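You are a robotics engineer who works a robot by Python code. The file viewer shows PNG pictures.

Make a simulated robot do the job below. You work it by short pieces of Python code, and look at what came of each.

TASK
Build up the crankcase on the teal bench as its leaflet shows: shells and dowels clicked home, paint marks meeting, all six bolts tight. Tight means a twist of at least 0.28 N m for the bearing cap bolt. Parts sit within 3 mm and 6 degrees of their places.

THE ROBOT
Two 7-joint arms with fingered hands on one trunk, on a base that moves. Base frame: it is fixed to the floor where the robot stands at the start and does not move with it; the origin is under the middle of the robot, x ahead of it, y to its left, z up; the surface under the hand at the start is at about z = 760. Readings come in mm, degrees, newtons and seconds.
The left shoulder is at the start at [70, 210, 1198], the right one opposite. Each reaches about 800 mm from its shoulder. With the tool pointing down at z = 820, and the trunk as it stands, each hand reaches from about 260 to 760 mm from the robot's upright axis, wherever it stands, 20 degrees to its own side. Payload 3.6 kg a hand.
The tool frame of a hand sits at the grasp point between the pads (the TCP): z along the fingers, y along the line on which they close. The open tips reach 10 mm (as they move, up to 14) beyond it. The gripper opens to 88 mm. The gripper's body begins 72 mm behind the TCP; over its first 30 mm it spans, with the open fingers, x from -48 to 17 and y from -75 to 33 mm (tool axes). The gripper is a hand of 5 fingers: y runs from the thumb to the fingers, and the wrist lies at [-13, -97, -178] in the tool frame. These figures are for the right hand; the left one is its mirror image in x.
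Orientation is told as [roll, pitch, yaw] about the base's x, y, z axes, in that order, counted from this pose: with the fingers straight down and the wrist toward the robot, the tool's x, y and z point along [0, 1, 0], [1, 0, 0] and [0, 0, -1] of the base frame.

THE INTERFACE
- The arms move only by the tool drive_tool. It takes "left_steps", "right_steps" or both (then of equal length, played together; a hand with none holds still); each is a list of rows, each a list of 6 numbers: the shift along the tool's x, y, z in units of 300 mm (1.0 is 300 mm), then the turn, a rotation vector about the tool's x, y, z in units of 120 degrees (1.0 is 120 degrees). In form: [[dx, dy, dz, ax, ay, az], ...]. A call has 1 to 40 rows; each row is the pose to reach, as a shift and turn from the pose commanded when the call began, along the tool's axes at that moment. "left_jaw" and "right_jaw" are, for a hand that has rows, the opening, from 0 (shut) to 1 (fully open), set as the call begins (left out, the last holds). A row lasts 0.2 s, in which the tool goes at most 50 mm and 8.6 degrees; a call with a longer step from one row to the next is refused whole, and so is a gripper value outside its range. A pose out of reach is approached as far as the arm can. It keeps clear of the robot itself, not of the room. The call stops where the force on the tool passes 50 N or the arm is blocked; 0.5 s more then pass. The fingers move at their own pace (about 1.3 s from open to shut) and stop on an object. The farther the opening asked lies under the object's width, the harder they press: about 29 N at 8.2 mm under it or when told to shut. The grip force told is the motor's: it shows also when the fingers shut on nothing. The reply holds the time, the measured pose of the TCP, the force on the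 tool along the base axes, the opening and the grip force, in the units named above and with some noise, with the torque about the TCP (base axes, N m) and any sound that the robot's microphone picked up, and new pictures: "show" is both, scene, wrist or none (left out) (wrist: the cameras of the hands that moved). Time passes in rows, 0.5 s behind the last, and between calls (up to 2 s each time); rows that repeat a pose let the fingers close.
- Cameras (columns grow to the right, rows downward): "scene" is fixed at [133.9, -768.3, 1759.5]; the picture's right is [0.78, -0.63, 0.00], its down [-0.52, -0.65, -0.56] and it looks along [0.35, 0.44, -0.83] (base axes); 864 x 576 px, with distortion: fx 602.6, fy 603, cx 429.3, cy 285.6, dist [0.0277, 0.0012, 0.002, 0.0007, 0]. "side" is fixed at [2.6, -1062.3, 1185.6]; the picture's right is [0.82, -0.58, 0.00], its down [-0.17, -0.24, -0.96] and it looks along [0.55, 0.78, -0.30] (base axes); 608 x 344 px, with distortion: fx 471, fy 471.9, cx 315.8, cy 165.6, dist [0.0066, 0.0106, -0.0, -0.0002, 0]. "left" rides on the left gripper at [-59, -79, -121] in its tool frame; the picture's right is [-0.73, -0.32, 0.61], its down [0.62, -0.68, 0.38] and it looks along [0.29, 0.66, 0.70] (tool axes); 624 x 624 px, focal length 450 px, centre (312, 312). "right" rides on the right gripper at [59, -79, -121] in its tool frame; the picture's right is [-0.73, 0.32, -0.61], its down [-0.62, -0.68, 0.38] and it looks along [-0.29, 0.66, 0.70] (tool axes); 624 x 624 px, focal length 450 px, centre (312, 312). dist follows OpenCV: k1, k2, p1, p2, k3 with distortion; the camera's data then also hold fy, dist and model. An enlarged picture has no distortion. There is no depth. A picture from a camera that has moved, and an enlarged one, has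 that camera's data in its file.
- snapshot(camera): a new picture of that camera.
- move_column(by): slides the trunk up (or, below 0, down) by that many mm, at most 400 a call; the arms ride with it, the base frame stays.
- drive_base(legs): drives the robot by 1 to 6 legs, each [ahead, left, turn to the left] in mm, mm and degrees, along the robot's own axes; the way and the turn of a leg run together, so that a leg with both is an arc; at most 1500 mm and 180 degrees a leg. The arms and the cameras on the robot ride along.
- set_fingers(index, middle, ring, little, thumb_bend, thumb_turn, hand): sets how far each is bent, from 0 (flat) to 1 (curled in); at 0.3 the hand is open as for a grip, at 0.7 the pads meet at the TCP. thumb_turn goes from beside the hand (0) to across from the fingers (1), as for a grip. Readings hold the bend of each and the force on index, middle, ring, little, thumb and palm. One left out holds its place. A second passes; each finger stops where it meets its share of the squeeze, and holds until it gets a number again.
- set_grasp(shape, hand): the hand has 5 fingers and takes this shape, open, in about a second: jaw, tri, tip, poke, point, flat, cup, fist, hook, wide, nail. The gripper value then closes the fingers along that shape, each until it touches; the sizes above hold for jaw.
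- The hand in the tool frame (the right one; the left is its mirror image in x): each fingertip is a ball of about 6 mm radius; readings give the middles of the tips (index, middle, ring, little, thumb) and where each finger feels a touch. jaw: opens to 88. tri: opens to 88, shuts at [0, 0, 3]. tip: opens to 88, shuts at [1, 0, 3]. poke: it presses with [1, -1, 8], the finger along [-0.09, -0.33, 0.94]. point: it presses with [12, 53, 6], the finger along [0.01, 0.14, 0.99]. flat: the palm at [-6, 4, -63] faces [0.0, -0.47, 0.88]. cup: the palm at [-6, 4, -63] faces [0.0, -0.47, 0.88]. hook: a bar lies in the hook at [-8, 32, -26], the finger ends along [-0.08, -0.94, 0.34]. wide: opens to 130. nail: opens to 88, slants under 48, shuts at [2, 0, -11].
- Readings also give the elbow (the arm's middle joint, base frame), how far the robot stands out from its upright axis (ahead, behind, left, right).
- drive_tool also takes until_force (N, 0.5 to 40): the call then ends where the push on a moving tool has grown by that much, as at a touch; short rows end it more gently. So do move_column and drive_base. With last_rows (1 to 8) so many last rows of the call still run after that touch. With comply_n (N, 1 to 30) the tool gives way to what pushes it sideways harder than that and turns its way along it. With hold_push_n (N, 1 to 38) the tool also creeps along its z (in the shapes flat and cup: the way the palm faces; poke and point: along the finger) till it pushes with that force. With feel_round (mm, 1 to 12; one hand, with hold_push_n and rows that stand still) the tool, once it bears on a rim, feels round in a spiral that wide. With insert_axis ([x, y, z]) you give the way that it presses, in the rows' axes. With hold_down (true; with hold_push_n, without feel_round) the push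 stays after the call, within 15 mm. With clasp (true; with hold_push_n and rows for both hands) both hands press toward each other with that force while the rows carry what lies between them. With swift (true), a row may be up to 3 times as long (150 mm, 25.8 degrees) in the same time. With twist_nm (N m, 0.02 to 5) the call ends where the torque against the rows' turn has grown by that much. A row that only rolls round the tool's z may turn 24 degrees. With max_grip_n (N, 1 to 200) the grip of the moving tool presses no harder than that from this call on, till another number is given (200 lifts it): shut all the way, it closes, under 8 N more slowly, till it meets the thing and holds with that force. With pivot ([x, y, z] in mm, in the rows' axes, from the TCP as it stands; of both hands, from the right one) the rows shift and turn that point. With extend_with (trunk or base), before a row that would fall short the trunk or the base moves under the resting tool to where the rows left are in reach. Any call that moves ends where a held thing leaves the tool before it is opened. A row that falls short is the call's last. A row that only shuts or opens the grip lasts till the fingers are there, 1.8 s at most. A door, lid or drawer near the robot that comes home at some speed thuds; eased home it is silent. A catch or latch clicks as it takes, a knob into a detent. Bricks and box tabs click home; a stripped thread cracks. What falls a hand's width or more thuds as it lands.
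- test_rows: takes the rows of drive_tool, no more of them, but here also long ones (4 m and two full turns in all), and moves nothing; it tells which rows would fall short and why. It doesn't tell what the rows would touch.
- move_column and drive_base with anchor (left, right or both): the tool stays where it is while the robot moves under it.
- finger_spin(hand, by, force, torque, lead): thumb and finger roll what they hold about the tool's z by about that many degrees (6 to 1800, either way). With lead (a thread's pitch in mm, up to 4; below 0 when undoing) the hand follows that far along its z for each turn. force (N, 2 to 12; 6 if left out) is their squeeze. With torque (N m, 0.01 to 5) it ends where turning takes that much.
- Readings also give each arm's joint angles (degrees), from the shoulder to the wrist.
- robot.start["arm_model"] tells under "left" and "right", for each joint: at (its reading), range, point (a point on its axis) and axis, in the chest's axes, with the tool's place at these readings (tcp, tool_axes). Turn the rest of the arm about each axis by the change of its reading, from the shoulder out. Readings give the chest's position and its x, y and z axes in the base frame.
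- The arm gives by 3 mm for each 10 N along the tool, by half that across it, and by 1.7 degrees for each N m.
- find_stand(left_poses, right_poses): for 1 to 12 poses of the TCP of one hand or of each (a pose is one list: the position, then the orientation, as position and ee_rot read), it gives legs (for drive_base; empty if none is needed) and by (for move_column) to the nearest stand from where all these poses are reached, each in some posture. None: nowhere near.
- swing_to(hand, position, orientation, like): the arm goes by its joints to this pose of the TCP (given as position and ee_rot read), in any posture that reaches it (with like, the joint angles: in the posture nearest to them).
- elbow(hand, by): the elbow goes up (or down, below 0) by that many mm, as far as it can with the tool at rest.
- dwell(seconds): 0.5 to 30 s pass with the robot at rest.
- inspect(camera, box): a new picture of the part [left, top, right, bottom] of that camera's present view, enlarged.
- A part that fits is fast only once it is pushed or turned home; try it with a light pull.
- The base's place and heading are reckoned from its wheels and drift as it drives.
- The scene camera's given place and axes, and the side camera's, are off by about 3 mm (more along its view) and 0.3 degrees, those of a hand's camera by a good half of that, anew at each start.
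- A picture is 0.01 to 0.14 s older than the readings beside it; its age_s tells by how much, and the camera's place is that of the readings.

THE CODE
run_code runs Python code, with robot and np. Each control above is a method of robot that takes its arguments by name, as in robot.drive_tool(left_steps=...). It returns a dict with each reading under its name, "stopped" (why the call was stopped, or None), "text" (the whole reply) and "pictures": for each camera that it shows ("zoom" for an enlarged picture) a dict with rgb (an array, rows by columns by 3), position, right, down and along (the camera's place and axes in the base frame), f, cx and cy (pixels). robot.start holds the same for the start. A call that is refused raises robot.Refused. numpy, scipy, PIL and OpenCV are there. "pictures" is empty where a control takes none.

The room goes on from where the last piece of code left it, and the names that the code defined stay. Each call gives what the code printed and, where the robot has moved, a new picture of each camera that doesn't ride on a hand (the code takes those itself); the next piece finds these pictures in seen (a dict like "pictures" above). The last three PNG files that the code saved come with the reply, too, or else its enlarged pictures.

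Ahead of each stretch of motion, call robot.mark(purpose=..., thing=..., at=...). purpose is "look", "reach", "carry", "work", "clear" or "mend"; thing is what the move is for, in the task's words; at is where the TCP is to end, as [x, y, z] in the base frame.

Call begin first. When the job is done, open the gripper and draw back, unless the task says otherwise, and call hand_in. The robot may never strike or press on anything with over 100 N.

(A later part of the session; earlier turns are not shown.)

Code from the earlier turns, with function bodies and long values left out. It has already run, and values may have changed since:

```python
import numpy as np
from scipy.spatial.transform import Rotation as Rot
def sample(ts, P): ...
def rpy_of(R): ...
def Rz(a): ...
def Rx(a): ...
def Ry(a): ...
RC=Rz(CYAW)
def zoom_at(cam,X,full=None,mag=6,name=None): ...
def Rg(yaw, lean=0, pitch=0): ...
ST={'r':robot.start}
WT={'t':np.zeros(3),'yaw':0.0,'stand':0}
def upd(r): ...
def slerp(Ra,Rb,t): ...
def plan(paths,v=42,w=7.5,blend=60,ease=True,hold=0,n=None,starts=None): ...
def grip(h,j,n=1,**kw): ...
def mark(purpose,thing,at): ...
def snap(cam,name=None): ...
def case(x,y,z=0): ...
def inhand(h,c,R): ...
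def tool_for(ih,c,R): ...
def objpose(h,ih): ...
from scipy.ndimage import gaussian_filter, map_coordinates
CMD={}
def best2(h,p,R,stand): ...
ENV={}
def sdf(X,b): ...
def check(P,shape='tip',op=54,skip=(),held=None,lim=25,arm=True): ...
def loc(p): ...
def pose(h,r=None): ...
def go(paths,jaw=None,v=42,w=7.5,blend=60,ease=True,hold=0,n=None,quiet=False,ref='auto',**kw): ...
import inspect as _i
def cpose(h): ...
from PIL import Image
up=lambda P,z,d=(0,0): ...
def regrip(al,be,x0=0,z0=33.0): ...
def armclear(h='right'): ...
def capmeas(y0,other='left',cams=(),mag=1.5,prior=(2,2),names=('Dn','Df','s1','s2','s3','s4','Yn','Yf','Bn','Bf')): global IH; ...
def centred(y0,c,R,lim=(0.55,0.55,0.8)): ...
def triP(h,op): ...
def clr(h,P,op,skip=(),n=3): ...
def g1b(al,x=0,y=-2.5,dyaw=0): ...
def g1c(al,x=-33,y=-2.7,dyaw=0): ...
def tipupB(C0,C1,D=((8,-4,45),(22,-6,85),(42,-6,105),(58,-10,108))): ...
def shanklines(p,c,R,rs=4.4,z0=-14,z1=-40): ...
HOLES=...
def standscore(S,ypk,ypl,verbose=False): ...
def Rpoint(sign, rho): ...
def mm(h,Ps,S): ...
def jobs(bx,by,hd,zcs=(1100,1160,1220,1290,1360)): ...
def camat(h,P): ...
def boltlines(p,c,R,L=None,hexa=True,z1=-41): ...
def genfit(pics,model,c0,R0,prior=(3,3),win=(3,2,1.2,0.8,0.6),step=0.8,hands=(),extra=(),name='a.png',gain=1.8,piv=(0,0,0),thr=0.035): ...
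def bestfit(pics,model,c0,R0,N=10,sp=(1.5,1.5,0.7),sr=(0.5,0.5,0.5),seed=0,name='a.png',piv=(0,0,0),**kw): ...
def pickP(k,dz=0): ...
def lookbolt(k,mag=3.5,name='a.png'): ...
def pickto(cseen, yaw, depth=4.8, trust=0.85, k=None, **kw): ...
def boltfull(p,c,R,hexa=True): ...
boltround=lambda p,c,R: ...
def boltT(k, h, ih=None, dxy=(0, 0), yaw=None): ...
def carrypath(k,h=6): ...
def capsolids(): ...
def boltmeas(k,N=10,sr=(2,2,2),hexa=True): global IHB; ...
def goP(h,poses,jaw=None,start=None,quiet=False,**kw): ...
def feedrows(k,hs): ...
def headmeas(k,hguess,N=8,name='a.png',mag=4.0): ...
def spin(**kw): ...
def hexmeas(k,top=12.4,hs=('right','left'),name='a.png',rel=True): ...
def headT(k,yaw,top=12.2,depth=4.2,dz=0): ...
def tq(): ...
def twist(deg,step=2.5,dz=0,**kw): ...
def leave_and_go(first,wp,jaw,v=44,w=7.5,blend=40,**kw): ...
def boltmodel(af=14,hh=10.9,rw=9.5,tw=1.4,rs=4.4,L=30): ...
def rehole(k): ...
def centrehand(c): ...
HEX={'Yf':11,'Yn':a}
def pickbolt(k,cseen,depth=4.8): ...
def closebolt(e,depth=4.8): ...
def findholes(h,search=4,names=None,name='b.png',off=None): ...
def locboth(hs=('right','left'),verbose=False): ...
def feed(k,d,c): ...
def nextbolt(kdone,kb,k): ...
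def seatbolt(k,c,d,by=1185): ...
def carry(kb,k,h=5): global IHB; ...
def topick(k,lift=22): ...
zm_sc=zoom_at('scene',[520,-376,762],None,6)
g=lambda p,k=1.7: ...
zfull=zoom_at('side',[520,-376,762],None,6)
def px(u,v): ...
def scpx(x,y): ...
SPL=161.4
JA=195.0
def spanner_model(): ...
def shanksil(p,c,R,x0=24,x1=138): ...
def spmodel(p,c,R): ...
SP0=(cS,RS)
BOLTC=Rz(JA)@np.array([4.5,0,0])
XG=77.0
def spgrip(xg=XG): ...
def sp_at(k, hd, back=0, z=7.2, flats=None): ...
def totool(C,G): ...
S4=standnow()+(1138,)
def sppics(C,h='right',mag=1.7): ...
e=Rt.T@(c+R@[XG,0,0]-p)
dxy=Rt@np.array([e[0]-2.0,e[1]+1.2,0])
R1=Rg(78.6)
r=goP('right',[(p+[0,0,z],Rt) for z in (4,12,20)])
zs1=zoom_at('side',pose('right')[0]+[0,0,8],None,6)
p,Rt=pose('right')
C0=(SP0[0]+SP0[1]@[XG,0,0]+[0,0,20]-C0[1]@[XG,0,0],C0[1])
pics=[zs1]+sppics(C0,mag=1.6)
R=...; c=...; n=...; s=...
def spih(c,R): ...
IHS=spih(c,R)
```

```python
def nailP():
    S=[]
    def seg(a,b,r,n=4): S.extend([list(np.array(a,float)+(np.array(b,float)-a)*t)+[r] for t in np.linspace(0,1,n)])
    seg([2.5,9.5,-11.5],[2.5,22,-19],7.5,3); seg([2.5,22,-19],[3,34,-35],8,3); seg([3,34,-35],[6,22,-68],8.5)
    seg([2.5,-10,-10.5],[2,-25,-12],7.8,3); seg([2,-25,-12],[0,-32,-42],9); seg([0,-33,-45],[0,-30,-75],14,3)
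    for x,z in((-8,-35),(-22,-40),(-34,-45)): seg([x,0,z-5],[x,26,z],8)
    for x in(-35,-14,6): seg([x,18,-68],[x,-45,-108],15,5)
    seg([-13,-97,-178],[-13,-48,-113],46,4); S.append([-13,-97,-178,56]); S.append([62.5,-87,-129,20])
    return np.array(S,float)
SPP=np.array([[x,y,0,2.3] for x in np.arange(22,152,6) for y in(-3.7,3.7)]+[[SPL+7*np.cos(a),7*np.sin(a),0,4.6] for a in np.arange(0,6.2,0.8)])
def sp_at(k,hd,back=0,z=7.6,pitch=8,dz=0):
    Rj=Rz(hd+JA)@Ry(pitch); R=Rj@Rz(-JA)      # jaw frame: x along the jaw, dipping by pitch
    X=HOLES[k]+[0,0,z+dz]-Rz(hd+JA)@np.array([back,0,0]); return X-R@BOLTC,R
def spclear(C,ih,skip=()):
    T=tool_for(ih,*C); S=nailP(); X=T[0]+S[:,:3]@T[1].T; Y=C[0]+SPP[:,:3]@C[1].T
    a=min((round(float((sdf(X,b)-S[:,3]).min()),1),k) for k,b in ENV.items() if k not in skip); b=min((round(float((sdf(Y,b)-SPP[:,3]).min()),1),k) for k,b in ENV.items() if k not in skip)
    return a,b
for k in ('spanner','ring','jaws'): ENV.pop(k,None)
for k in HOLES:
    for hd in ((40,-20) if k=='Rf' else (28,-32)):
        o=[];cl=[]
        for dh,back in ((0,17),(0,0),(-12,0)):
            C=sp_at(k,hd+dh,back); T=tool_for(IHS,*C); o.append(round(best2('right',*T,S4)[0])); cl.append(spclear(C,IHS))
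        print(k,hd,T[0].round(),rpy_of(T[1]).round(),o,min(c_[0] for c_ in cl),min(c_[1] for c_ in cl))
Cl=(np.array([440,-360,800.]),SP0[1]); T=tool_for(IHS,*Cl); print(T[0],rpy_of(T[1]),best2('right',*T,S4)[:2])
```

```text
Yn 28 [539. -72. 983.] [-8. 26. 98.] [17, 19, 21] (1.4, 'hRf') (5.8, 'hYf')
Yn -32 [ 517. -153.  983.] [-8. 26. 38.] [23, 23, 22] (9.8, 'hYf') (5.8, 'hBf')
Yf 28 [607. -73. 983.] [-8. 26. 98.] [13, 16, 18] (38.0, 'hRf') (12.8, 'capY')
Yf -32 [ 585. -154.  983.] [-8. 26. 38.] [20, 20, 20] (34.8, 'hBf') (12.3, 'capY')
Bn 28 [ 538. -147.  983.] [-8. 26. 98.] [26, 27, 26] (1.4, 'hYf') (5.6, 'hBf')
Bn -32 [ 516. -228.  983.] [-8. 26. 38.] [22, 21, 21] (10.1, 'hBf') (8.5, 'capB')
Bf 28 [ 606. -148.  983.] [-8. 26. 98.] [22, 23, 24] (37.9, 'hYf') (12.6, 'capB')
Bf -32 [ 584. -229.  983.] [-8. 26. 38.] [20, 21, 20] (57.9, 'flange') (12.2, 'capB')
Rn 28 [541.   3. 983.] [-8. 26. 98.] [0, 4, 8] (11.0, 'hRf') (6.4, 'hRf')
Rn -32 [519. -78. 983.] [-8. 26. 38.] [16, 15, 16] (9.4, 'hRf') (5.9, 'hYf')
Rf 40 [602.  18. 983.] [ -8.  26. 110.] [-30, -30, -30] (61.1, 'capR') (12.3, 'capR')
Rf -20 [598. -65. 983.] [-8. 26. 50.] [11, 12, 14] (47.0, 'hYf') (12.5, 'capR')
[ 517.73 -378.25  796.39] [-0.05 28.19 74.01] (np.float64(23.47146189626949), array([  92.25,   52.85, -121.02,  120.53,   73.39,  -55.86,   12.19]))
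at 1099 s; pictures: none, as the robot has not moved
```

```python
Cl=(SP0[0]+[0,0,42],Rz(-14)@Ry(-4))
Cl=(c+R@[XG,0,0]+[0,0,25]-Cl[1]@[XG,0,0],Cl[1])
T=tool_for(IHS,*Cl)
r=go({'right':[T]},v=8,w=5,ref='meas'); print(r['right_fingertips'],r.get('right_touch'))
def spmeas(cams=('side',),left=False,N=14,sr=(3,1.5,1),name='a.png',lo=False):
    global IHS
    if lo: locboth()
    C0=objpose('right',IHS); pics=sppics(C0,mag=1.6)+[zoom_at(cm,C0[0]+C0[1]@[XG,0,0],None,6) for cm in cams]
    if left:
        fl=snap('left'); X=C0[0]+C0[1]@[25,0,0]; pics.append(loc(zoom_at('left',X,fl,float(np.clip(np.linalg.norm(X-fl['position'])/80,2,6)))))
    c,R,s,n=bestfit(pics,spmodel,*C0,N=N,sp=(1,1,1),sr=sr,prior=(3,3,3,6,4,3),piv=(XG,0,0),hands=('right',),name=name,gain=1.5,win=(3,1.8,1.0,0.6),extra=capsolids())
    print(c.round(1),Rot.from_matrix(R).as_euler('xyz',degrees=True),round(s,2),n); IHS=spih(c,R); return c,R
c,R=spmeas()
```

```text
t=1100.7 right p=[ 518.16 -378.32  800.82] rpy=[-3.99 28.35 69.32] F=[ 0.   0.5 -0.9] T=[ 0.   -0.02 -0.03] w=5.4 g=8.0 ff=[7.7, 0.0, 0.0, 0.1, 7.0, 0.0] q=[80.5, 55.5, -105.8, 123.7, 65.7, -66.3, 16.9] cz=1134.2
   err [-0.33 -0.11 -0.02] 0.14 meas-cmd [-1.11 -0.36 -0.  ] 0.11 rows 8
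[[3.5, 7.0, -11.0], [-7.0, -2.4, -49.1], [-21.5, -4.0, -55.3], [-32.0, -4.3, -58.7], [2.3, -12.2, -10.7]] [[2.4, 3.1, -9.5], None, None, None, [1.9, -7.9, -5.1]]
scores [0.61, 0.59, 0.59, 0.58, 0.55, 0.52]
[ 439.9 -356.3  801.4] [ -1.93  -3.7  -13.98] 0.68 [(165, 349), (513, 639)]
in hand: grip point [ 4.2 -0.9 -6.1] rot [26.7 -2.5  4.1] tips in spanner [[78.5, 9.2, 0.8], [78.3, -8.1, 9.2]]
at 1101 s; pictures: scene, side, a.png
```

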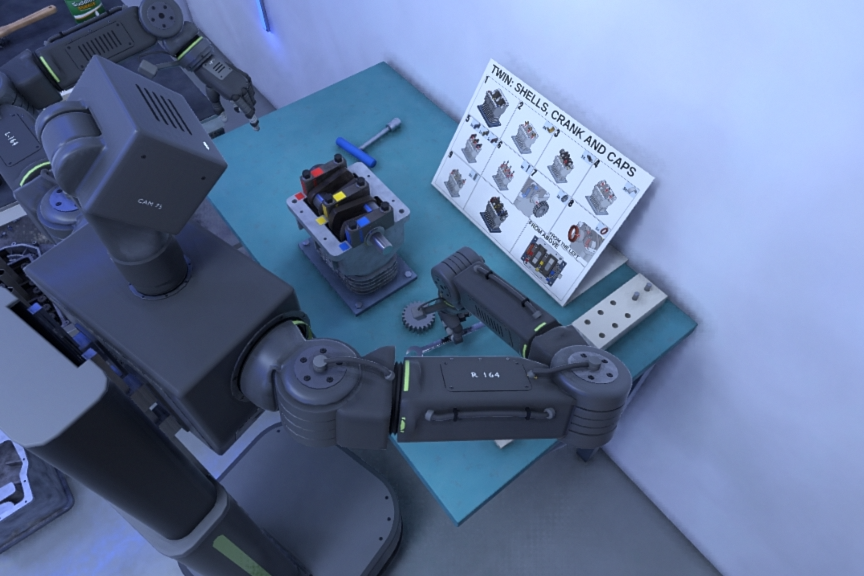

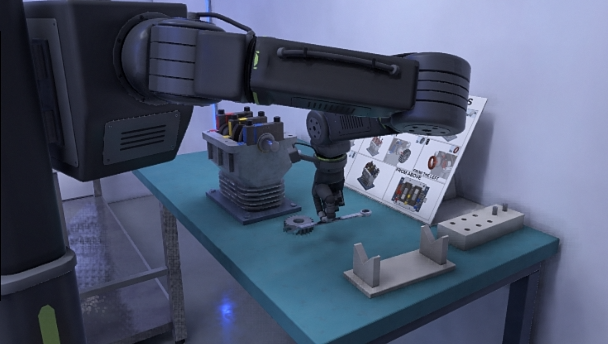

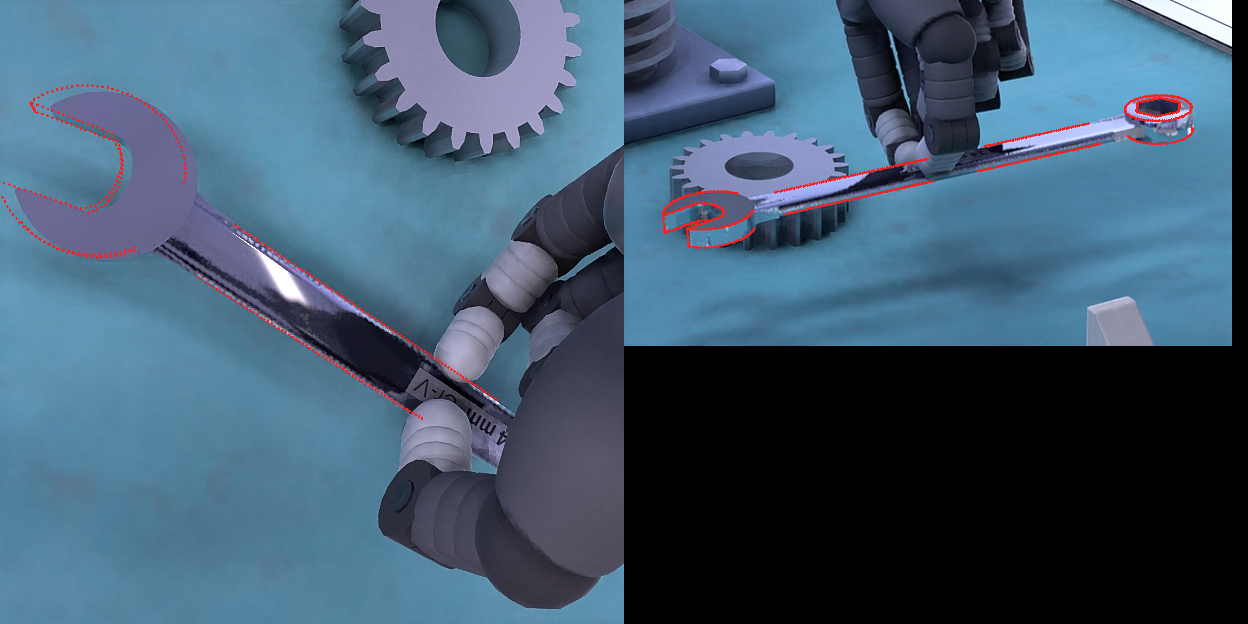

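```python
c,R=spmeas(cams=(),sr=(1.5,1,1),name='b.png')
HD={k:HEX[k]+15-60 for k in HEX}; print(HD)
def spT(k,dh=0,**kw): return tool_for(IHS,*sp_at(k,HD[k]+dh,**kw))
T=spT('Yf',back=19,dz=14); p,Rt=pose('right')
wp=[(p+[25,0,110],slerp(Rt,T[1],0.3)),(np.array([T[0][0]+15,-260,1020.]),slerp(Rt,T[1],0.85)),up(T,18),T]
P,rows=plan({'right':wp},34,5,50,True,0,None,{'right':(p,Rt)})
cl=[spclear((q[0]+q[1]@IHS[0],q[1]@IHS[1]),IHS,skip=('bench',)) for q in P['right']]; print(min(x[0] for x in cl),min(x[1] for x in cl))
hc=min((round(float(sdf(q[0]+q[1]@IHS[0],b))-16,1),k,i) for i,q in enumerate(P['right']) for k,b in ENV.items() if k!='bench'); print(hc)
tx=robot.test_rows(**rows)['text'].split('\n')[0]; print(tx,len(P['right'])); check(P,'tip',14,lim=-99)
```

```text
scores [0.72, 0.72, 0.72, 0.71, 0.71, 0.69]
[ 441.9 -356.1  800.3] [ -3.28   6.88 -13.46] 0.72 [(257, 347)]
in hand: grip point [3.8 7.6 6.7] rot [25.5  6.6  9.7] tips in spanner [[75.1, 7.0, 16.1], [73.1, -10.5, 23.9]]
{'Yf': -34, 'Yn': np.float64(-31.404546406341094), 'Bf': np.float64(-31.9722891799046), 'Bn': np.float64(-33.95379250382605), 'Rf': np.float64(-19.994735787926473), 'Rn': np.float64(-33.02405698999971)}
(50.2, 'gear') (33.7, 'hYf')
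(1.4, 'hYf', 13)
every row is in reach 14
right hand clearance {} 
   arm (min,max over elbow, row) {} 
   margins [19, 18, 17, 17, 19, 19, 19, 19, 18, 18, 19, 19, 18, 19]
at 1101 s; pictures: scene, side, b.png
```

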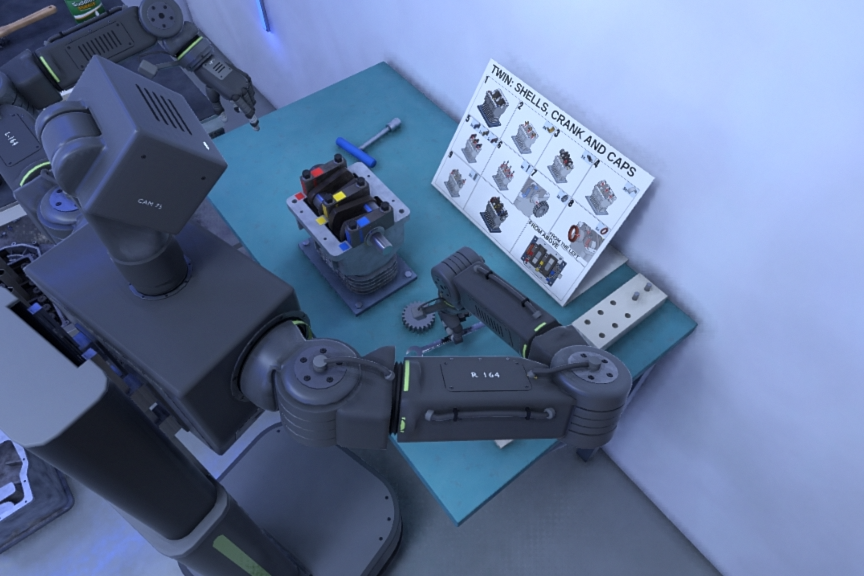

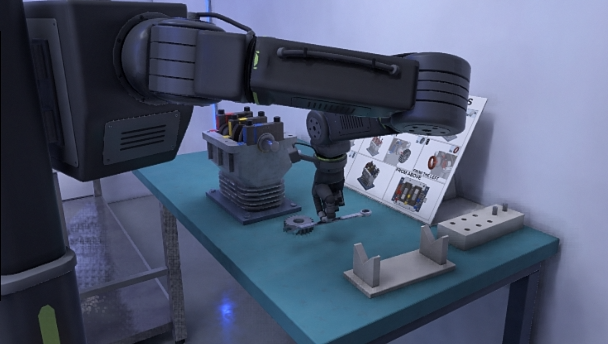

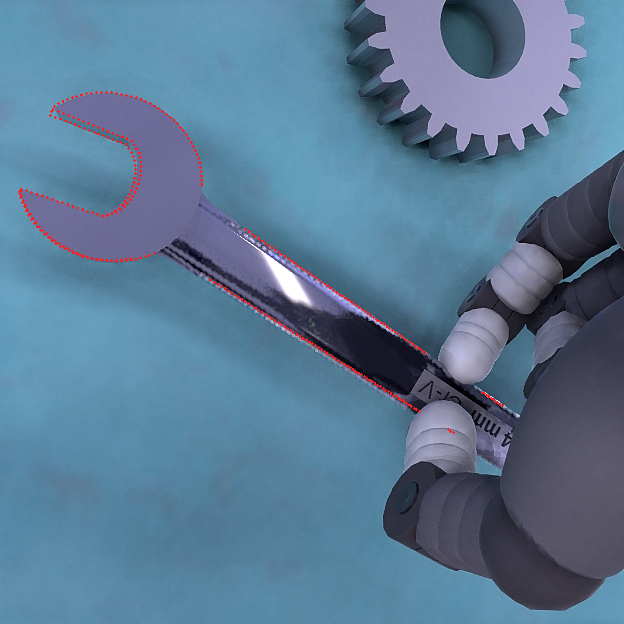

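```python
s_=_i.getsource(genfit).replace("piv=(0,0,0),thr=0.035):","piv=(0,0,0),thr=0.035,x0=None):").replace("x=np.zeros(6); pv=","x=np.zeros(6) if x0 is None else np.array(x0,float); LASTX[:]=0; pv=").replace("    c,R=PR(x); sco=[]","    c,R=PR(x); sco=[]; LASTX[:]=x")
LASTX=np.zeros(6); exec(s_)
def bestfit(pics,model,c0,R0,N=10,sp=(1.5,1.5,0.7),sr=(0.5,0.5,0.5),seed=0,name='a.png',**kw):
    rg=np.random.default_rng(seed); res=[]
    for i in range(N):
        x0=np.r_[rg.normal(size=3)*sp,rg.normal(size=3)*sr]*(i>0)
        try: o=genfit(pics,model,c0,R0,name=None,x0=x0,**kw); res.append((o[2],LASTX.copy()))
        except Exception as e: print('x',e)
    res.sort(key=lambda t:-t[0]); print('scores',[round(t[0],2) for t in res[:6]])
    kw['win']=(0.8,0.6); return genfit(pics,model,c0,R0,name=name,x0=res[0][1],**kw)
SHW=[3.75,2.2]
def shanksil(p,c,R,x0=24,x1=138):
    v=R.T@(np.array(p['position'])-c); n=np.array([-v[2],v[1]]); n/=np.linalg.norm(n); out=[]
    for s in (1,-1):
        q=np.array([SHW[0]*np.sign(s*n[0]),0])+SHW[1]*s*n; out.append(np.array([[x0,q[0],q[1]],[x1,q[0],q[1]]]))
    return out
# edge positions across the handle in the scene picture of the lying spanner
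u=np.arange(-9,9,0.05)
for nm,pp in (('scene',zm_sc),('side',zfull)):
    prof=0
    for x in np.arange(30,130,2.):
        I=sample([pp],(SP0[0]+np.c_[0*u+x,u,0*u]@SP0[1].T)[None]).astype(float)[0]; prof=prof+np.linalg.norm(np.gradient(np.log(I+18),axis=0),axis=1)
    prof=gaussian_filter(prof,2); pk=[(round(u[i],2),round(prof[i],2)) for i in range(1,len(u)-1) if prof[i]>prof[i-1] and prof[i]>prof[i+1] and prof[i]>0.6]
    v=SP0[1].T@(pp['position']-SP0[0]-SP0[1]@[80,0,0]); print(nm,'elev',np.degrees(np.arctan2(v[2],abs(v[1]))).round(1),pk)
IHS0=(np.array([3.2,-0.3,-5.3])-Rg(90).T@Rot.from_euler('xyz',[27.5,-2.6,4.0],degrees=True).as_matrix()@[XG,0,0],Rg(90).T@Rot.from_euler('xyz',[27.5,-2.6,4.0],degrees=True).as_matrix())
IHS=IHS0
```

```text
scene elev 65.9 [(np.float64(-8.6), np.float64(1.75)), (np.float64(-6.5), np.float64(6.04)), (np.float64(-5.7), np.float64(2.77)), (np.float64(-4.85), np.float64(2.03)), (np.float64(-4.35), np.float64(1.32)), (np.float64(-3.3), np.float64(1.39)), (np.float64(-1.9), np.float64(0.65)), (np.float64(0.05), np.float64(1.04)), (np.float64(0.55), np.float64(0.83)), (np.float64(1.95), np.float64(0.69)), (np.float64(2.5), np.float64(0.78)), (np.float64(5.1), np.float64(0.86)), (np.float64(6.25), np.float64(3.46))]
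side elev 29.5 [(np.float64(-8.6), np.float64(3.13)), (np.float64(-5.8), np.float64(1.44)), (np.float64(-2.1), np.float64(1.69)), (np.float64(8.45), np.float64(1.85))]
at 1101 s; pictures: none, as the robot has not moved
```

```python
SHW[:]=[3.87,2.28]
def spmeas(cams=('side',),left=False,N=10,sr=(2,1.2,1),name='a.png',lo=False,prior=(0.8,0.8,0.8,4,3,3),ref=None):
    global IHS
    if lo: locboth()
    C0=objpose('right',ref or IHS); pics=sppics(C0,mag=1.6)+[zoom_at(cm,C0[0]+C0[1]@[XG,0,0],None,6) for cm in cams]
    if left:
        fl=snap('left'); X=C0[0]+C0[1]@[22,0,0]; pics.append(loc(zoom_at('left',X,fl,float(np.clip(np.linalg.norm(X-fl['position'])/70,2,6)))))
    c,R,s,n=bestfit(pics,spmodel,*C0,N=N,sp=(0.6,0.6,0.6),sr=sr,prior=prior,piv=(XG,0,0),hands=('right',),name=name,gain=1.5,win=(2.5,1.5,1.0,0.6),extra=capsolids())
    print(c.round(1),Rot.from_matrix(R).as_euler('xyz',degrees=True),round(s,2),n); IHS=spih(c,R); return c,R
c,R=spmeas(cams=(),prior=(0.4,0.4,0.4,2,2,2),name='b.png')
assert np.linalg.norm(IHS[0]-IHS0[0])<5
T=spT('Yf',back=20,dz=15); p,Rt=pose('right')
wp=[(p+[25,0,110],slerp(Rt,T[1],0.3)),(np.array([T[0][0]+15,-260,1022.]),slerp(Rt,T[1],0.85)),up(T,18),T]
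r=go({'right':wp},v=34,w=5,blend=50); print(r['right_fingertips'][0],r['right_fingertips'][4])
c,R=spmeas(cams=(),left=True,lo=True,prior=(1.2,1.2,1.2,4,3,3))
```

```text
scores [0.68, 0.67, 0.64, 0.63, 0.63, 0.63]
[ 442.  -356.1  800.1] [ -4.72  11.45 -13.1 ] 0.68 [(250, 357)]
in hand: grip point [ 5.2 11.  11.9] rot [24.4 10.4 12.2] tips in spanner [[73.6, 5.5, 22.4], [70.8, -12.2, 29.5]]
t=1104.7 right p=[ 607.99 -148.55 1017.  ] rpy=[-22.82  17.8   40.65] F=[-0.1 -0.7 -0.7] T=[0.01 0.01 0.  ] w=5.0 g=7.9 ff=[7.0, 0.0, 0.1, 0.0, 6.8, 0.0] q=[123.0, 5.2, -118.5, 89.0, 96.0, -69.3, 42.5] cz=1138.6
   err [ 0.38  0.67 -0.48] 0.11 meas-cmd [ 0.5   0.92 -0.65] 0.15 rows 14
[3.5, 7.0, -11.0] [2.3, -12.2, -10.7]
['Df', 's3', 's4'] localize right [-1.12  1.57  0.97  0.01  0.02  0.03] res [0.03 0.03 0.04]
['Dn', 's1', 's2'] localize left [-2.66  1.11 -0.51  0.    0.03 -0.18] res [0.02 0.02 0.01]
scores [0.42, 0.4, 0.4, 0.39, 0.38, 0.37]
[549.5 -98.9 988.7] [  6.48 -10.21 -34.59] 0.43 [(194, 382), (141, 387)]
in hand: grip point [ 5.4 11.4 11.2] rot [28.5  8.2 10.7] tips in spanner [[74.9, 6.4, 21.7], [72.5, -10.6, 30.2]]
at 1105 s; pictures: scene, side, b.png, a.png
```

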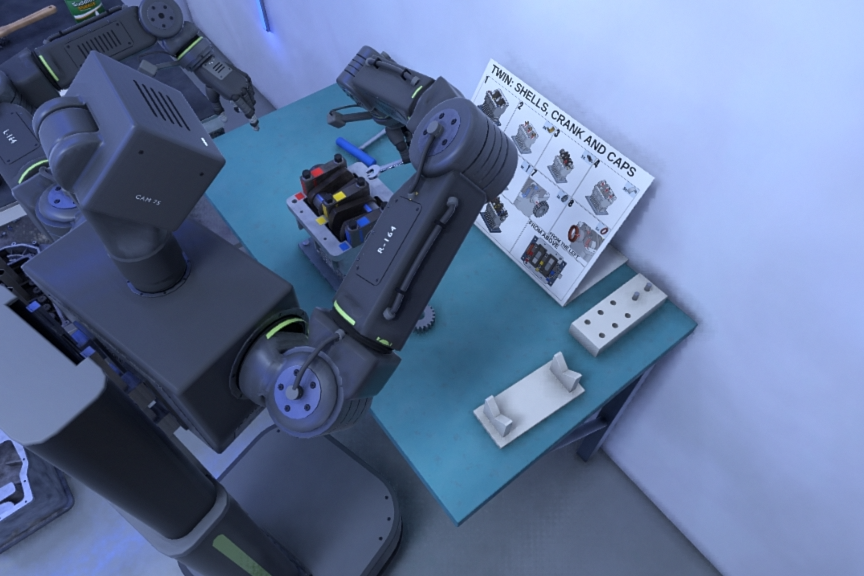

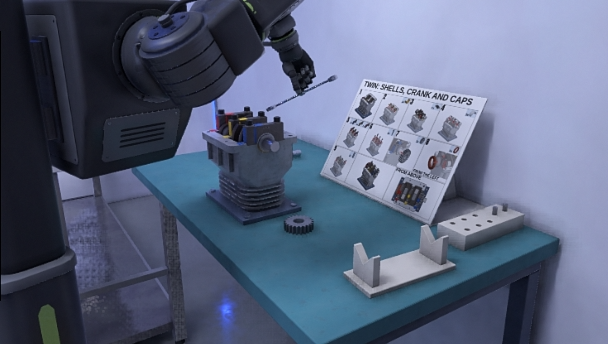

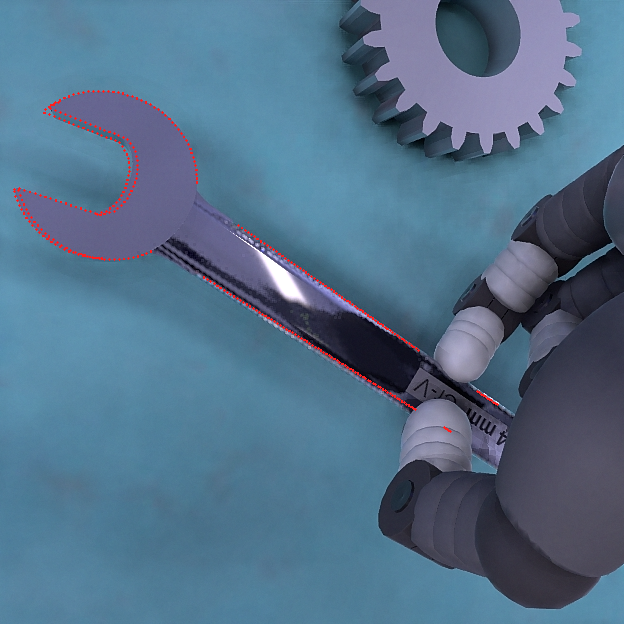

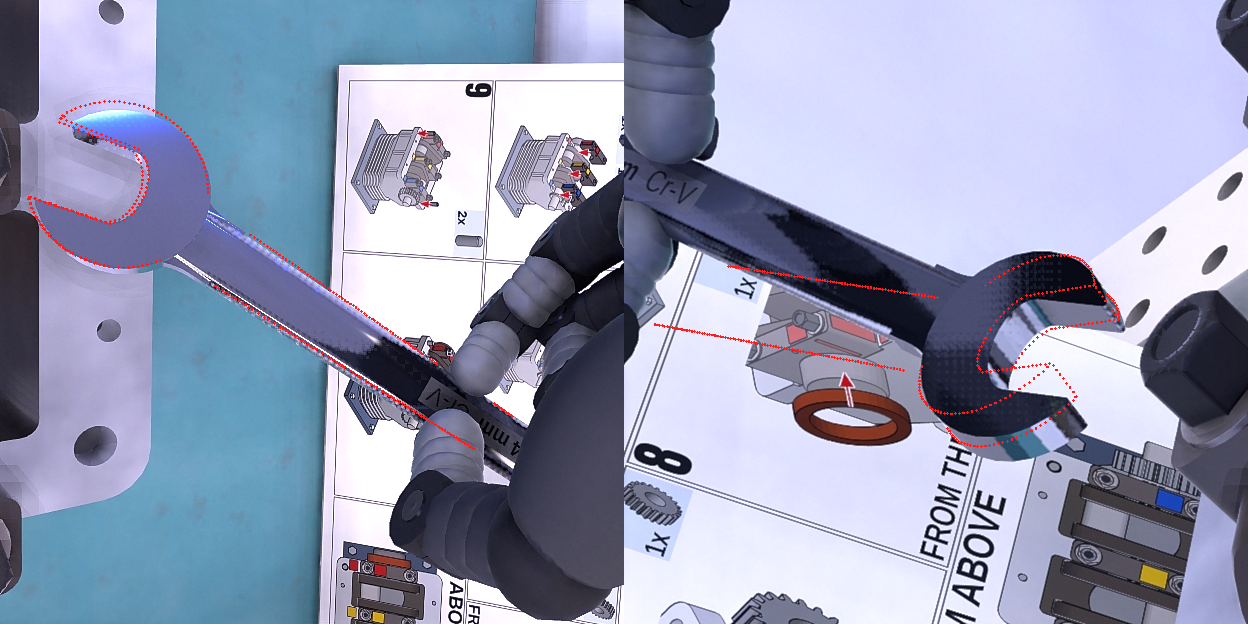

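```python
s_2=s_.replace("+[x/pv])","+[np.repeat(x/pv/20.,400)])"); exec(s_2)
c,R=spmeas(cams=('side',),left=True,lo=True,prior=(1.2,1.2,1.2,4,3,3),ref=IHS0,N=14)
def jawinfo(k,c,R):
    Rj=R@Rz(JA); X=HOLES[k]; o=c+R@BOLTC; az=np.degrees(np.arctan2(Rj[1,0],Rj[0,0])); Q=Rz(az); d=Q.T@(X-o)
    da=(az-(HEX[k]+90)+30)%60-30
    print('JAW',k,'to go',round(d[0],1),'side',round(d[1],2),'height',round(-d[2],2),'turn off flats',round(da,1),'pitch',round(-np.degrees(np.arcsin(Rj[2,0])),1),'roll',round(np.degrees(np.arcsin(Rj[2,1])),1)); return d,da
d,da=jawinfo('Yf',c,R)
```

```text
['Df', 's3', 's4'] localize right [-1.12  1.57  0.97  0.01  0.02  0.03] res [0.03 0.03 0.04]
['Dn', 's1', 's2'] localize left [-2.66  1.11 -0.51  0.    0.03 -0.18] res [0.02 0.02 0.01]
scores [0.62, 0.55, 0.41, 0.39, 0.37, 0.36]
[550.4 -99.8 987.4] [  0.63 -26.07 -38.38] 0.63 [(235, 358), (318, 571), (279, 385)]
in hand: grip point [ 2.9 -0.1 -5.2] rot [21.3 -5.3  1.6] tips in spanner [[77.1, 8.7, 2.8], [77.7, -9.3, 9.4]]
JAW Yf to go 20.5 side 3.68 height 17.26 turn off flats -2.7 pitch 25.3 roll 6.0
at 1105 s; pictures: a.png
```

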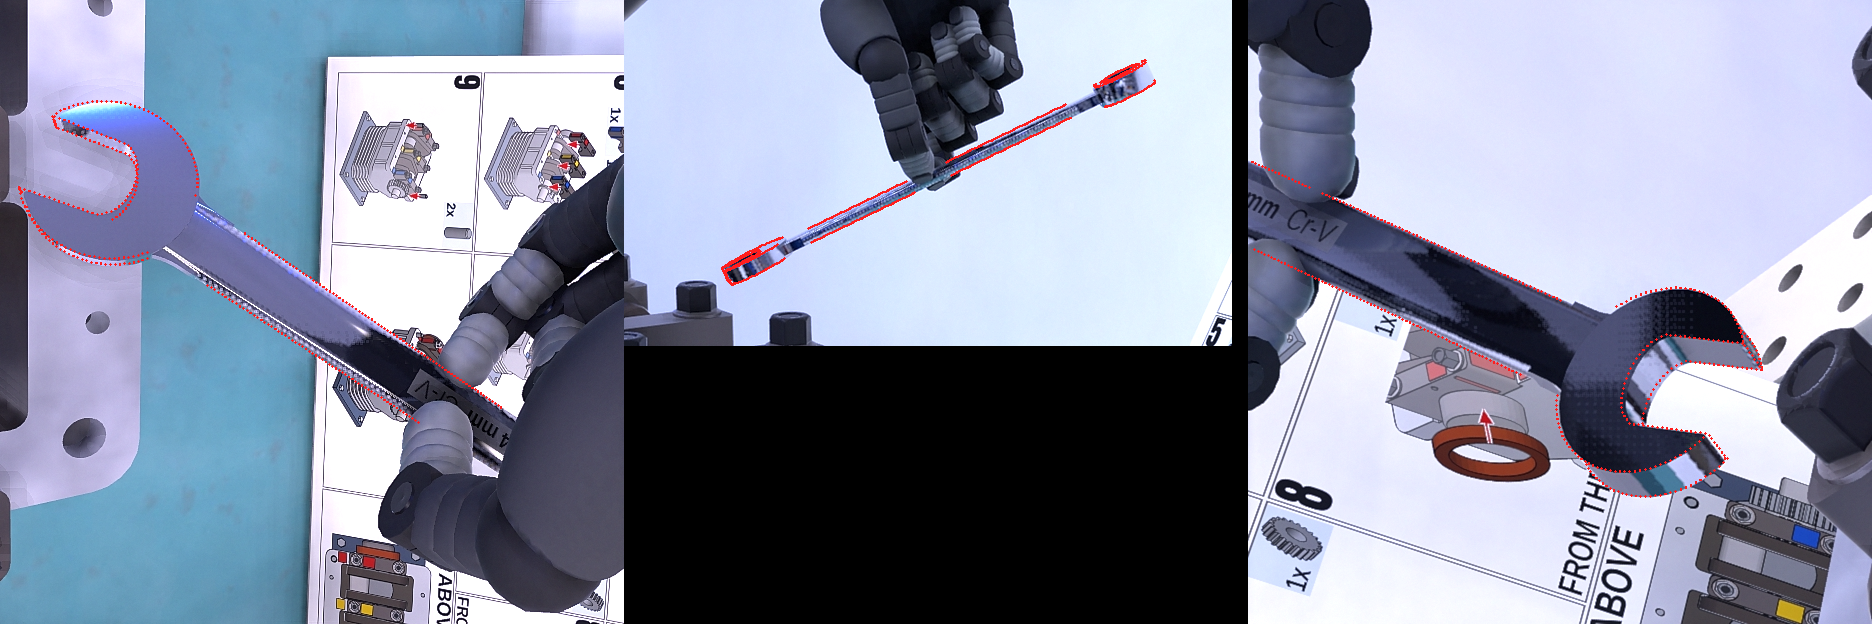

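```python
for k,(x,y) in {'Yn':(-34,0),'Yf':(34,0),'Bn':(-34,-75),'Bf':(34,-75),'Rn':(-34,75),'Rf':(34,75)}.items():
    print(k,((HOLES[k]-case(x,y,40))@RC).round(2)); HOLES[k]=case(x,y,40.0)
HEX['Yf']=12.5; HD={k:HEX[k]+15-60 for k in HEX}
c,R=spmeas(cams=(),left=True,prior=(1.2,1.2,1.2,3,3,3),N=4,name=None)
T=spT('Yf',back=16,pitch=6)
r=go({'right':[spT('Yf',back=18,pitch=12,dz=6),T]},v=8,w=4,blend=5,ref='meas',until_force=3)
c,R=spmeas(cams=(),left=True,lo=True,prior=(1.2,1.2,1.2,3,3,3))
d,da=jawinfo('Yf',c,R)
```

```text
Yn [-0.41 -0.56 -0.  ]
Yf [-0.17  0.1  -0.03]
Bn [-0.11 -0.82 -0.06]
Bf [-0.19  0.06 -0.08]
Rn [-0.25 -0.25  0.05]
Rf [-0.27 -0.28  0.02]
scores [0.7, 0.7, 0.7, 0.7]
[550.5 -99.9 987.2] [  1.19 -26.16 -38.42] 0.7 [(234, 358), (283, 375)]
in hand: grip point [ 2.8 -0.1 -5.2] rot [21.8 -5.3  1.6] tips in spanner [[77.1, 8.8, 2.8], [77.7, -9.2, 9.6]]
t=1106.9 right p=[ 613.   -147.05  978.78] rpy=[-1.53 20.19 53.45] F=[ 0.1 -0.6 -1.1] T=[ 0.01  0.02 -0.01] w=5.2 g=8.2 ff=[7.0, 0.1, 0.0, 0.1, 6.9, 0.0] q=[111.6, 14.8, -112.4, 85.4, 103.4, -61.5, 27.5] cz=1138.6
   err [ 1.13 -2.36 -0.43] 0.2 meas-cmd [ 0.32 -0.44 -0.18] 0.23 rows 8
['Df', 's3', 's4'] localize right [-1.03  1.59  0.14  0.01  0.01 -0.03] res [0.02 0.01 0.02]
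['Dn', 's1', 's2'] localize left [-2.81  1.16 -0.58  0.01  0.03 -0.15] res [0.03 0.03 0.  ]
scores [0.67, 0.67, 0.66, 0.66, 0.66, 0.66]
[ 545.9 -103.4  974.8] [  0.18  -6.33 -31.22] 0.68 [(262, 354), (266, 417)]
in hand: grip point [ 2.   0.2 -4.7] rot [20.6 -6.2  2.8] tips in spanner [[77.4, 7.9, 3.1], [76.7, -9.5, 10.0]]
JAW Yf to go 16.8 side -3.44 height 6.1 turn off flats 1.4 pitch 6.2 roll 1.5
at 1107 s; pictures: scene, side, a.png
```

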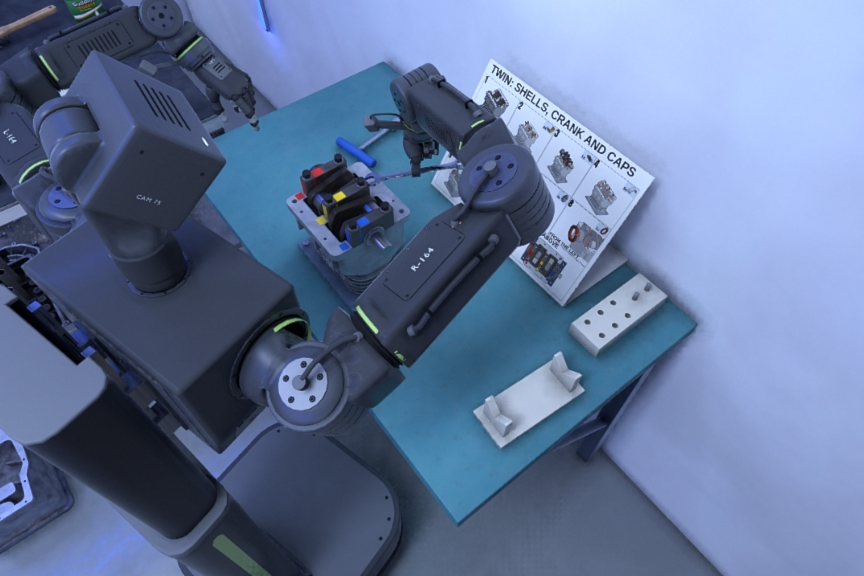

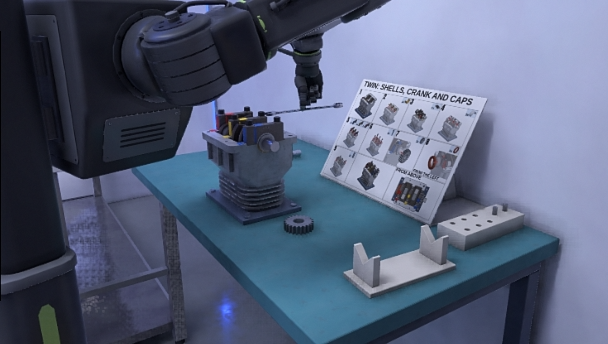

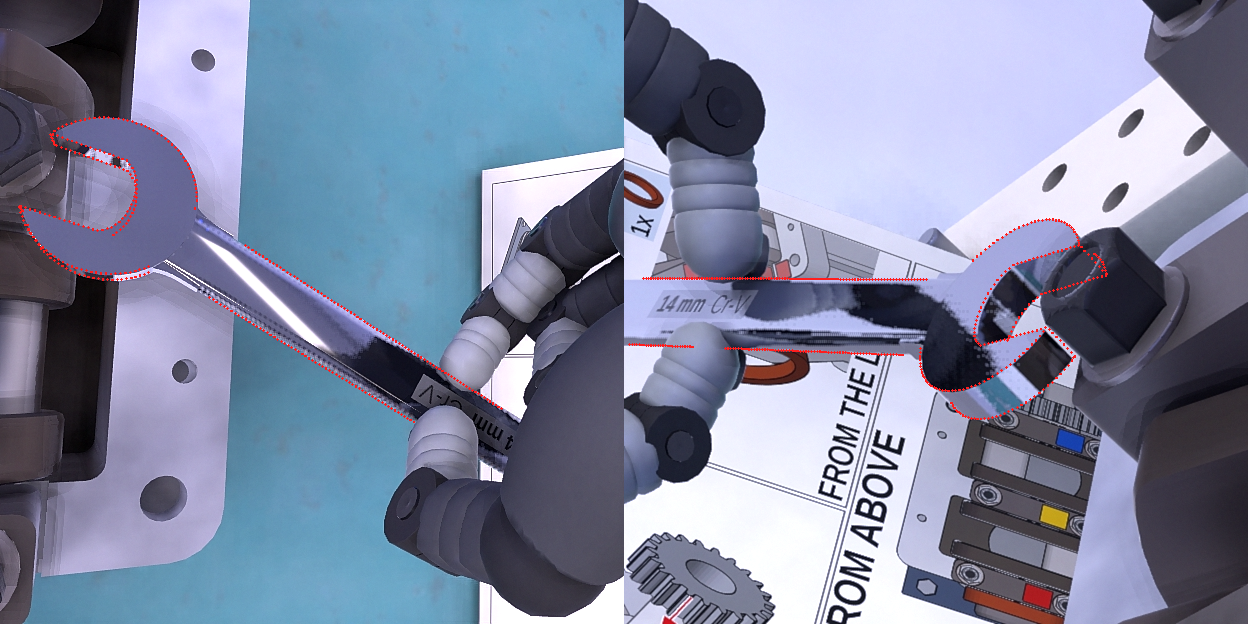

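```python
mark('work','bearing cap bolt',spT('Yf',dh=-8,pitch=6)[0])
def slideon(k,pitch=6,z=8.0,start=(15.5,14.5,13)):
    r=goP('right',[spT(k,back=b,pitch=pitch,z=z) for b in list(start)+[11.5,10,8,6,4,2.2,0.6]],until_force=3.5); return r
r=slideon('Yf')
c,R=spmeas(cams=(),left=True,lo=True,prior=(1.2,1.2,1.2,3,3,3))
d,da=jawinfo('Yf',c,R)
```

```text
t=1109.4 right p=[ 598.27 -141.19  979.56] rpy=[-0.7  18.76 52.46] F=[ 0.2 -1.  -1.1] T=[ 0.02  0.05 -0.01] w=5.2 g=8.1 ff=[7.3, 0.1, 0.0, 0.0, 6.8, 0.1] q=[113.0, 14.9, -113.2, 89.1, 102.7, -59.1, 32.4] cz=1139.1
['Df', 's3', 's4'] localize right [-0.78  1.46  0.63 -0.    0.01  0.05] res [0.03 0.03 0.05]
['Dn', 's1', 's2'] localize left [-2.7   1.01 -0.51  0.    0.03 -0.15] res [0.02 0.02 0.  ]
scores [0.67, 0.67, 0.67, 0.67, 0.67, 0.67]
[532.4 -96.2 977.1] [  1.76  -5.73 -32.56] 0.68 [(247, 347), (265, 399)]
in hand: grip point [ 1.5  0.5 -4.7] rot [20.6 -6.3  2.9] tips in spanner [[76.9, 7.7, 3.2], [77.6, -8.1, 10.7]]
JAW Yf to go 1.9 side -0.01 height 8.4 turn off flats 0.0 pitch 6.0 roll -0.2
at 1109 s; pictures: scene, side, a.png
```

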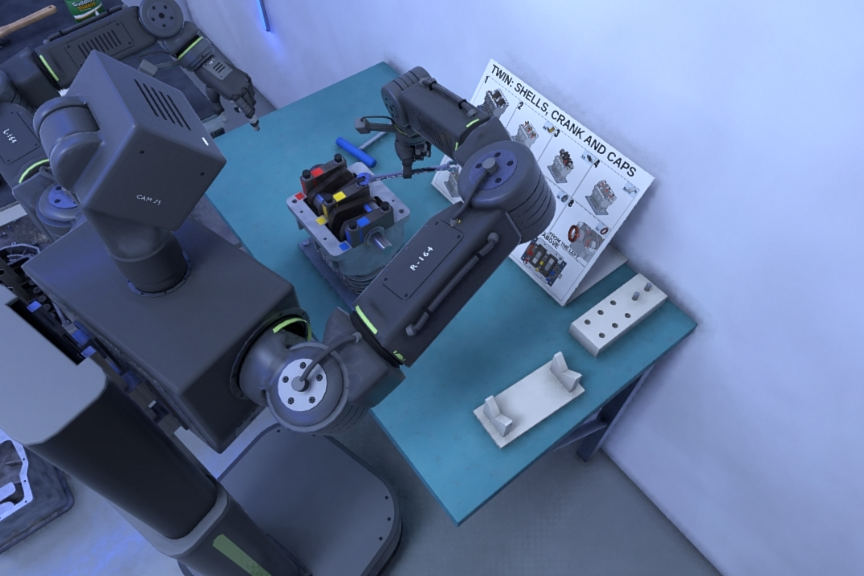

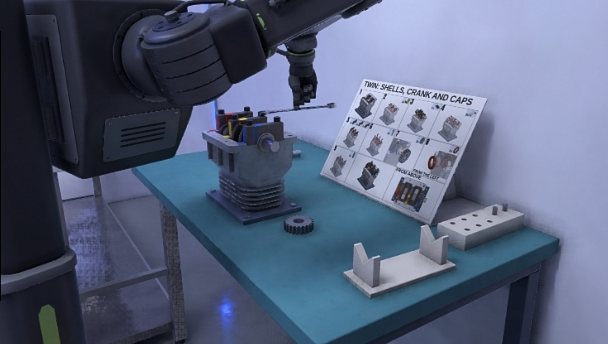

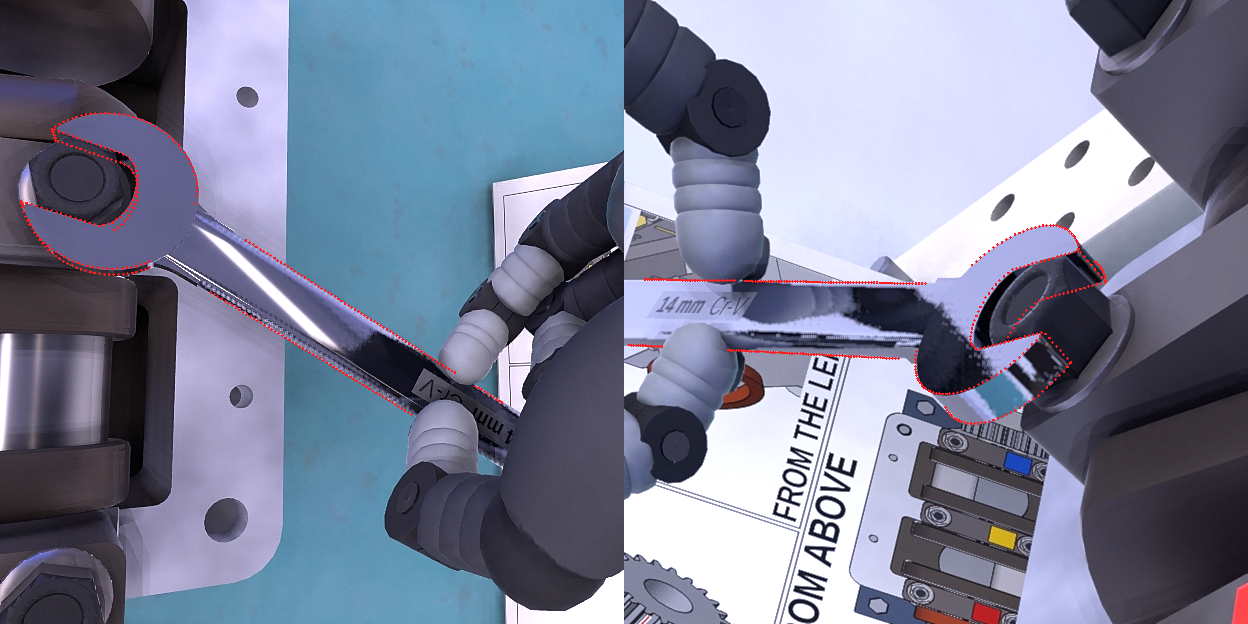

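```python
def bolttq(k):
    r=ST['r']; Q=Rz(WT['yaw']); F=Q@np.array(r.get('right_mean force',r['right_force'])); T_=Q@np.array(r['right_torque']); arm=(pose('right')[0]-HOLES[k])*1e-3
    t1=np.cross(arm,F)[2]; print('   force',F.round(2),'mean' if 'right_mean force' in r else 'single','lever',round(np.linalg.norm(arm[:2])*1e3,1),'TWIST',round(t1,3),'+',round(T_[2],2),'ff',r['right_finger forces'][0],r['right_finger forces'][4]); return t1+T_[2]
def swingrows(k,degs,extra=np.zeros(3)):
    p,Rt=pose('right'); X=HOLES[k]; out=[]
    for i,a in enumerate(degs):
        Q=Rz(-a); u=min(1,(i+1)/3); out.append((X+Q@(p+extra*u-X),Q@Rt))
    return out
jd=(R@Rz(JA))[:,0]*[1,1,0]
r=goP('right',swingrows('Yf',[0.5,1.2,2.0,2.6]+list(np.arange(3.1,11,0.5)),extra=jd*1.5+[0,0,-0.6]),until_force=3.3)
bolttq('Yf')
r=upd(robot.dwell(seconds=0.6)); bolttq('Yf'); print(r['text'].split('right_position')[1][:420])
c,R=spmeas(cams=(),left=True,lo=True,prior=(2,2,2,3,3,3))
d,da=jawinfo('Yf',c,R)
```

```text
t=1113.8 right p=[ 587.5  -152.63  978.99] rpy=[-0.55 18.89 42.14] F=[ 3.  -0.6 -0.7] T=[-0.03  0.03 -0.02] w=5.5 g=7.9 ff=[9.4, 0.0, 0.1, 0.0, 6.5, 0.0] q=[115.6, 16.1, -115.1, 94.3, 100.2, -59.4, 46.9] cz=1138.3
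   force [ 2.99 -0.65 -0.7 ] single lever 84.5 TWIST 0.135 + -0.02 ff 9.4 6.5
   force [ 3.77 -0.65 -0.38] mean lever 84.5 TWIST 0.181 + -0.03 ff 9.3 6.4
: [583.6, -137.3, 979.5]
right_ee_rot: [-0.5, 18.9, 43.2]
right_force: [3.7, 0.1, 0.1]
right_mean force: [3.78, -0.58, -0.38]
right_torque: [-0.01, 0.0, -0.03]
right_gripper_width: 5.5
right_finger_force: 8.8
right_shape: nail
right_bend: [0.74, 1.0, 1.0, 1.0, 0.5, 1.0]
right_finger forces: [9.3, 0.1, 0.0, 0.0, 6.4, 0.0]
right_fingertips: [[2.8, 7.5, -11.7], [-7.0, -2.4, -49.1], [-21.5, -4.0, -55.3], [-32.0, -4.3, -5
['Df', 's3', 's4'] localize right [-1.73  2.91  1.54  0.03  0.01 -0.01] res [0.03 0.02 0.03]
['Dn', 's1', 's2'] localize left [-2.75  1.18 -0.62 -0.02  0.03 -0.17] res [0.01 0.01 0.01]
scores [0.65, 0.64, 0.64, 0.63, 0.63, 0.62]
[530.8 -96.5 977. ] [  1.67  -5.68 -42.71] 0.65 [(244, 355), (272, 428)]
in hand: grip point [ 1.   0.8 -5.1] rot [20.7 -6.5  3.1] tips in spanner [[76.3, 8.8, 3.9], [75.9, -8.7, 11.1]]
JAW Yf to go 0.5 side 0.09 height 8.27 turn off flats -10.1 pitch 5.9 roll -0.1
at 1114 s; pictures: scene, side, a.png
```

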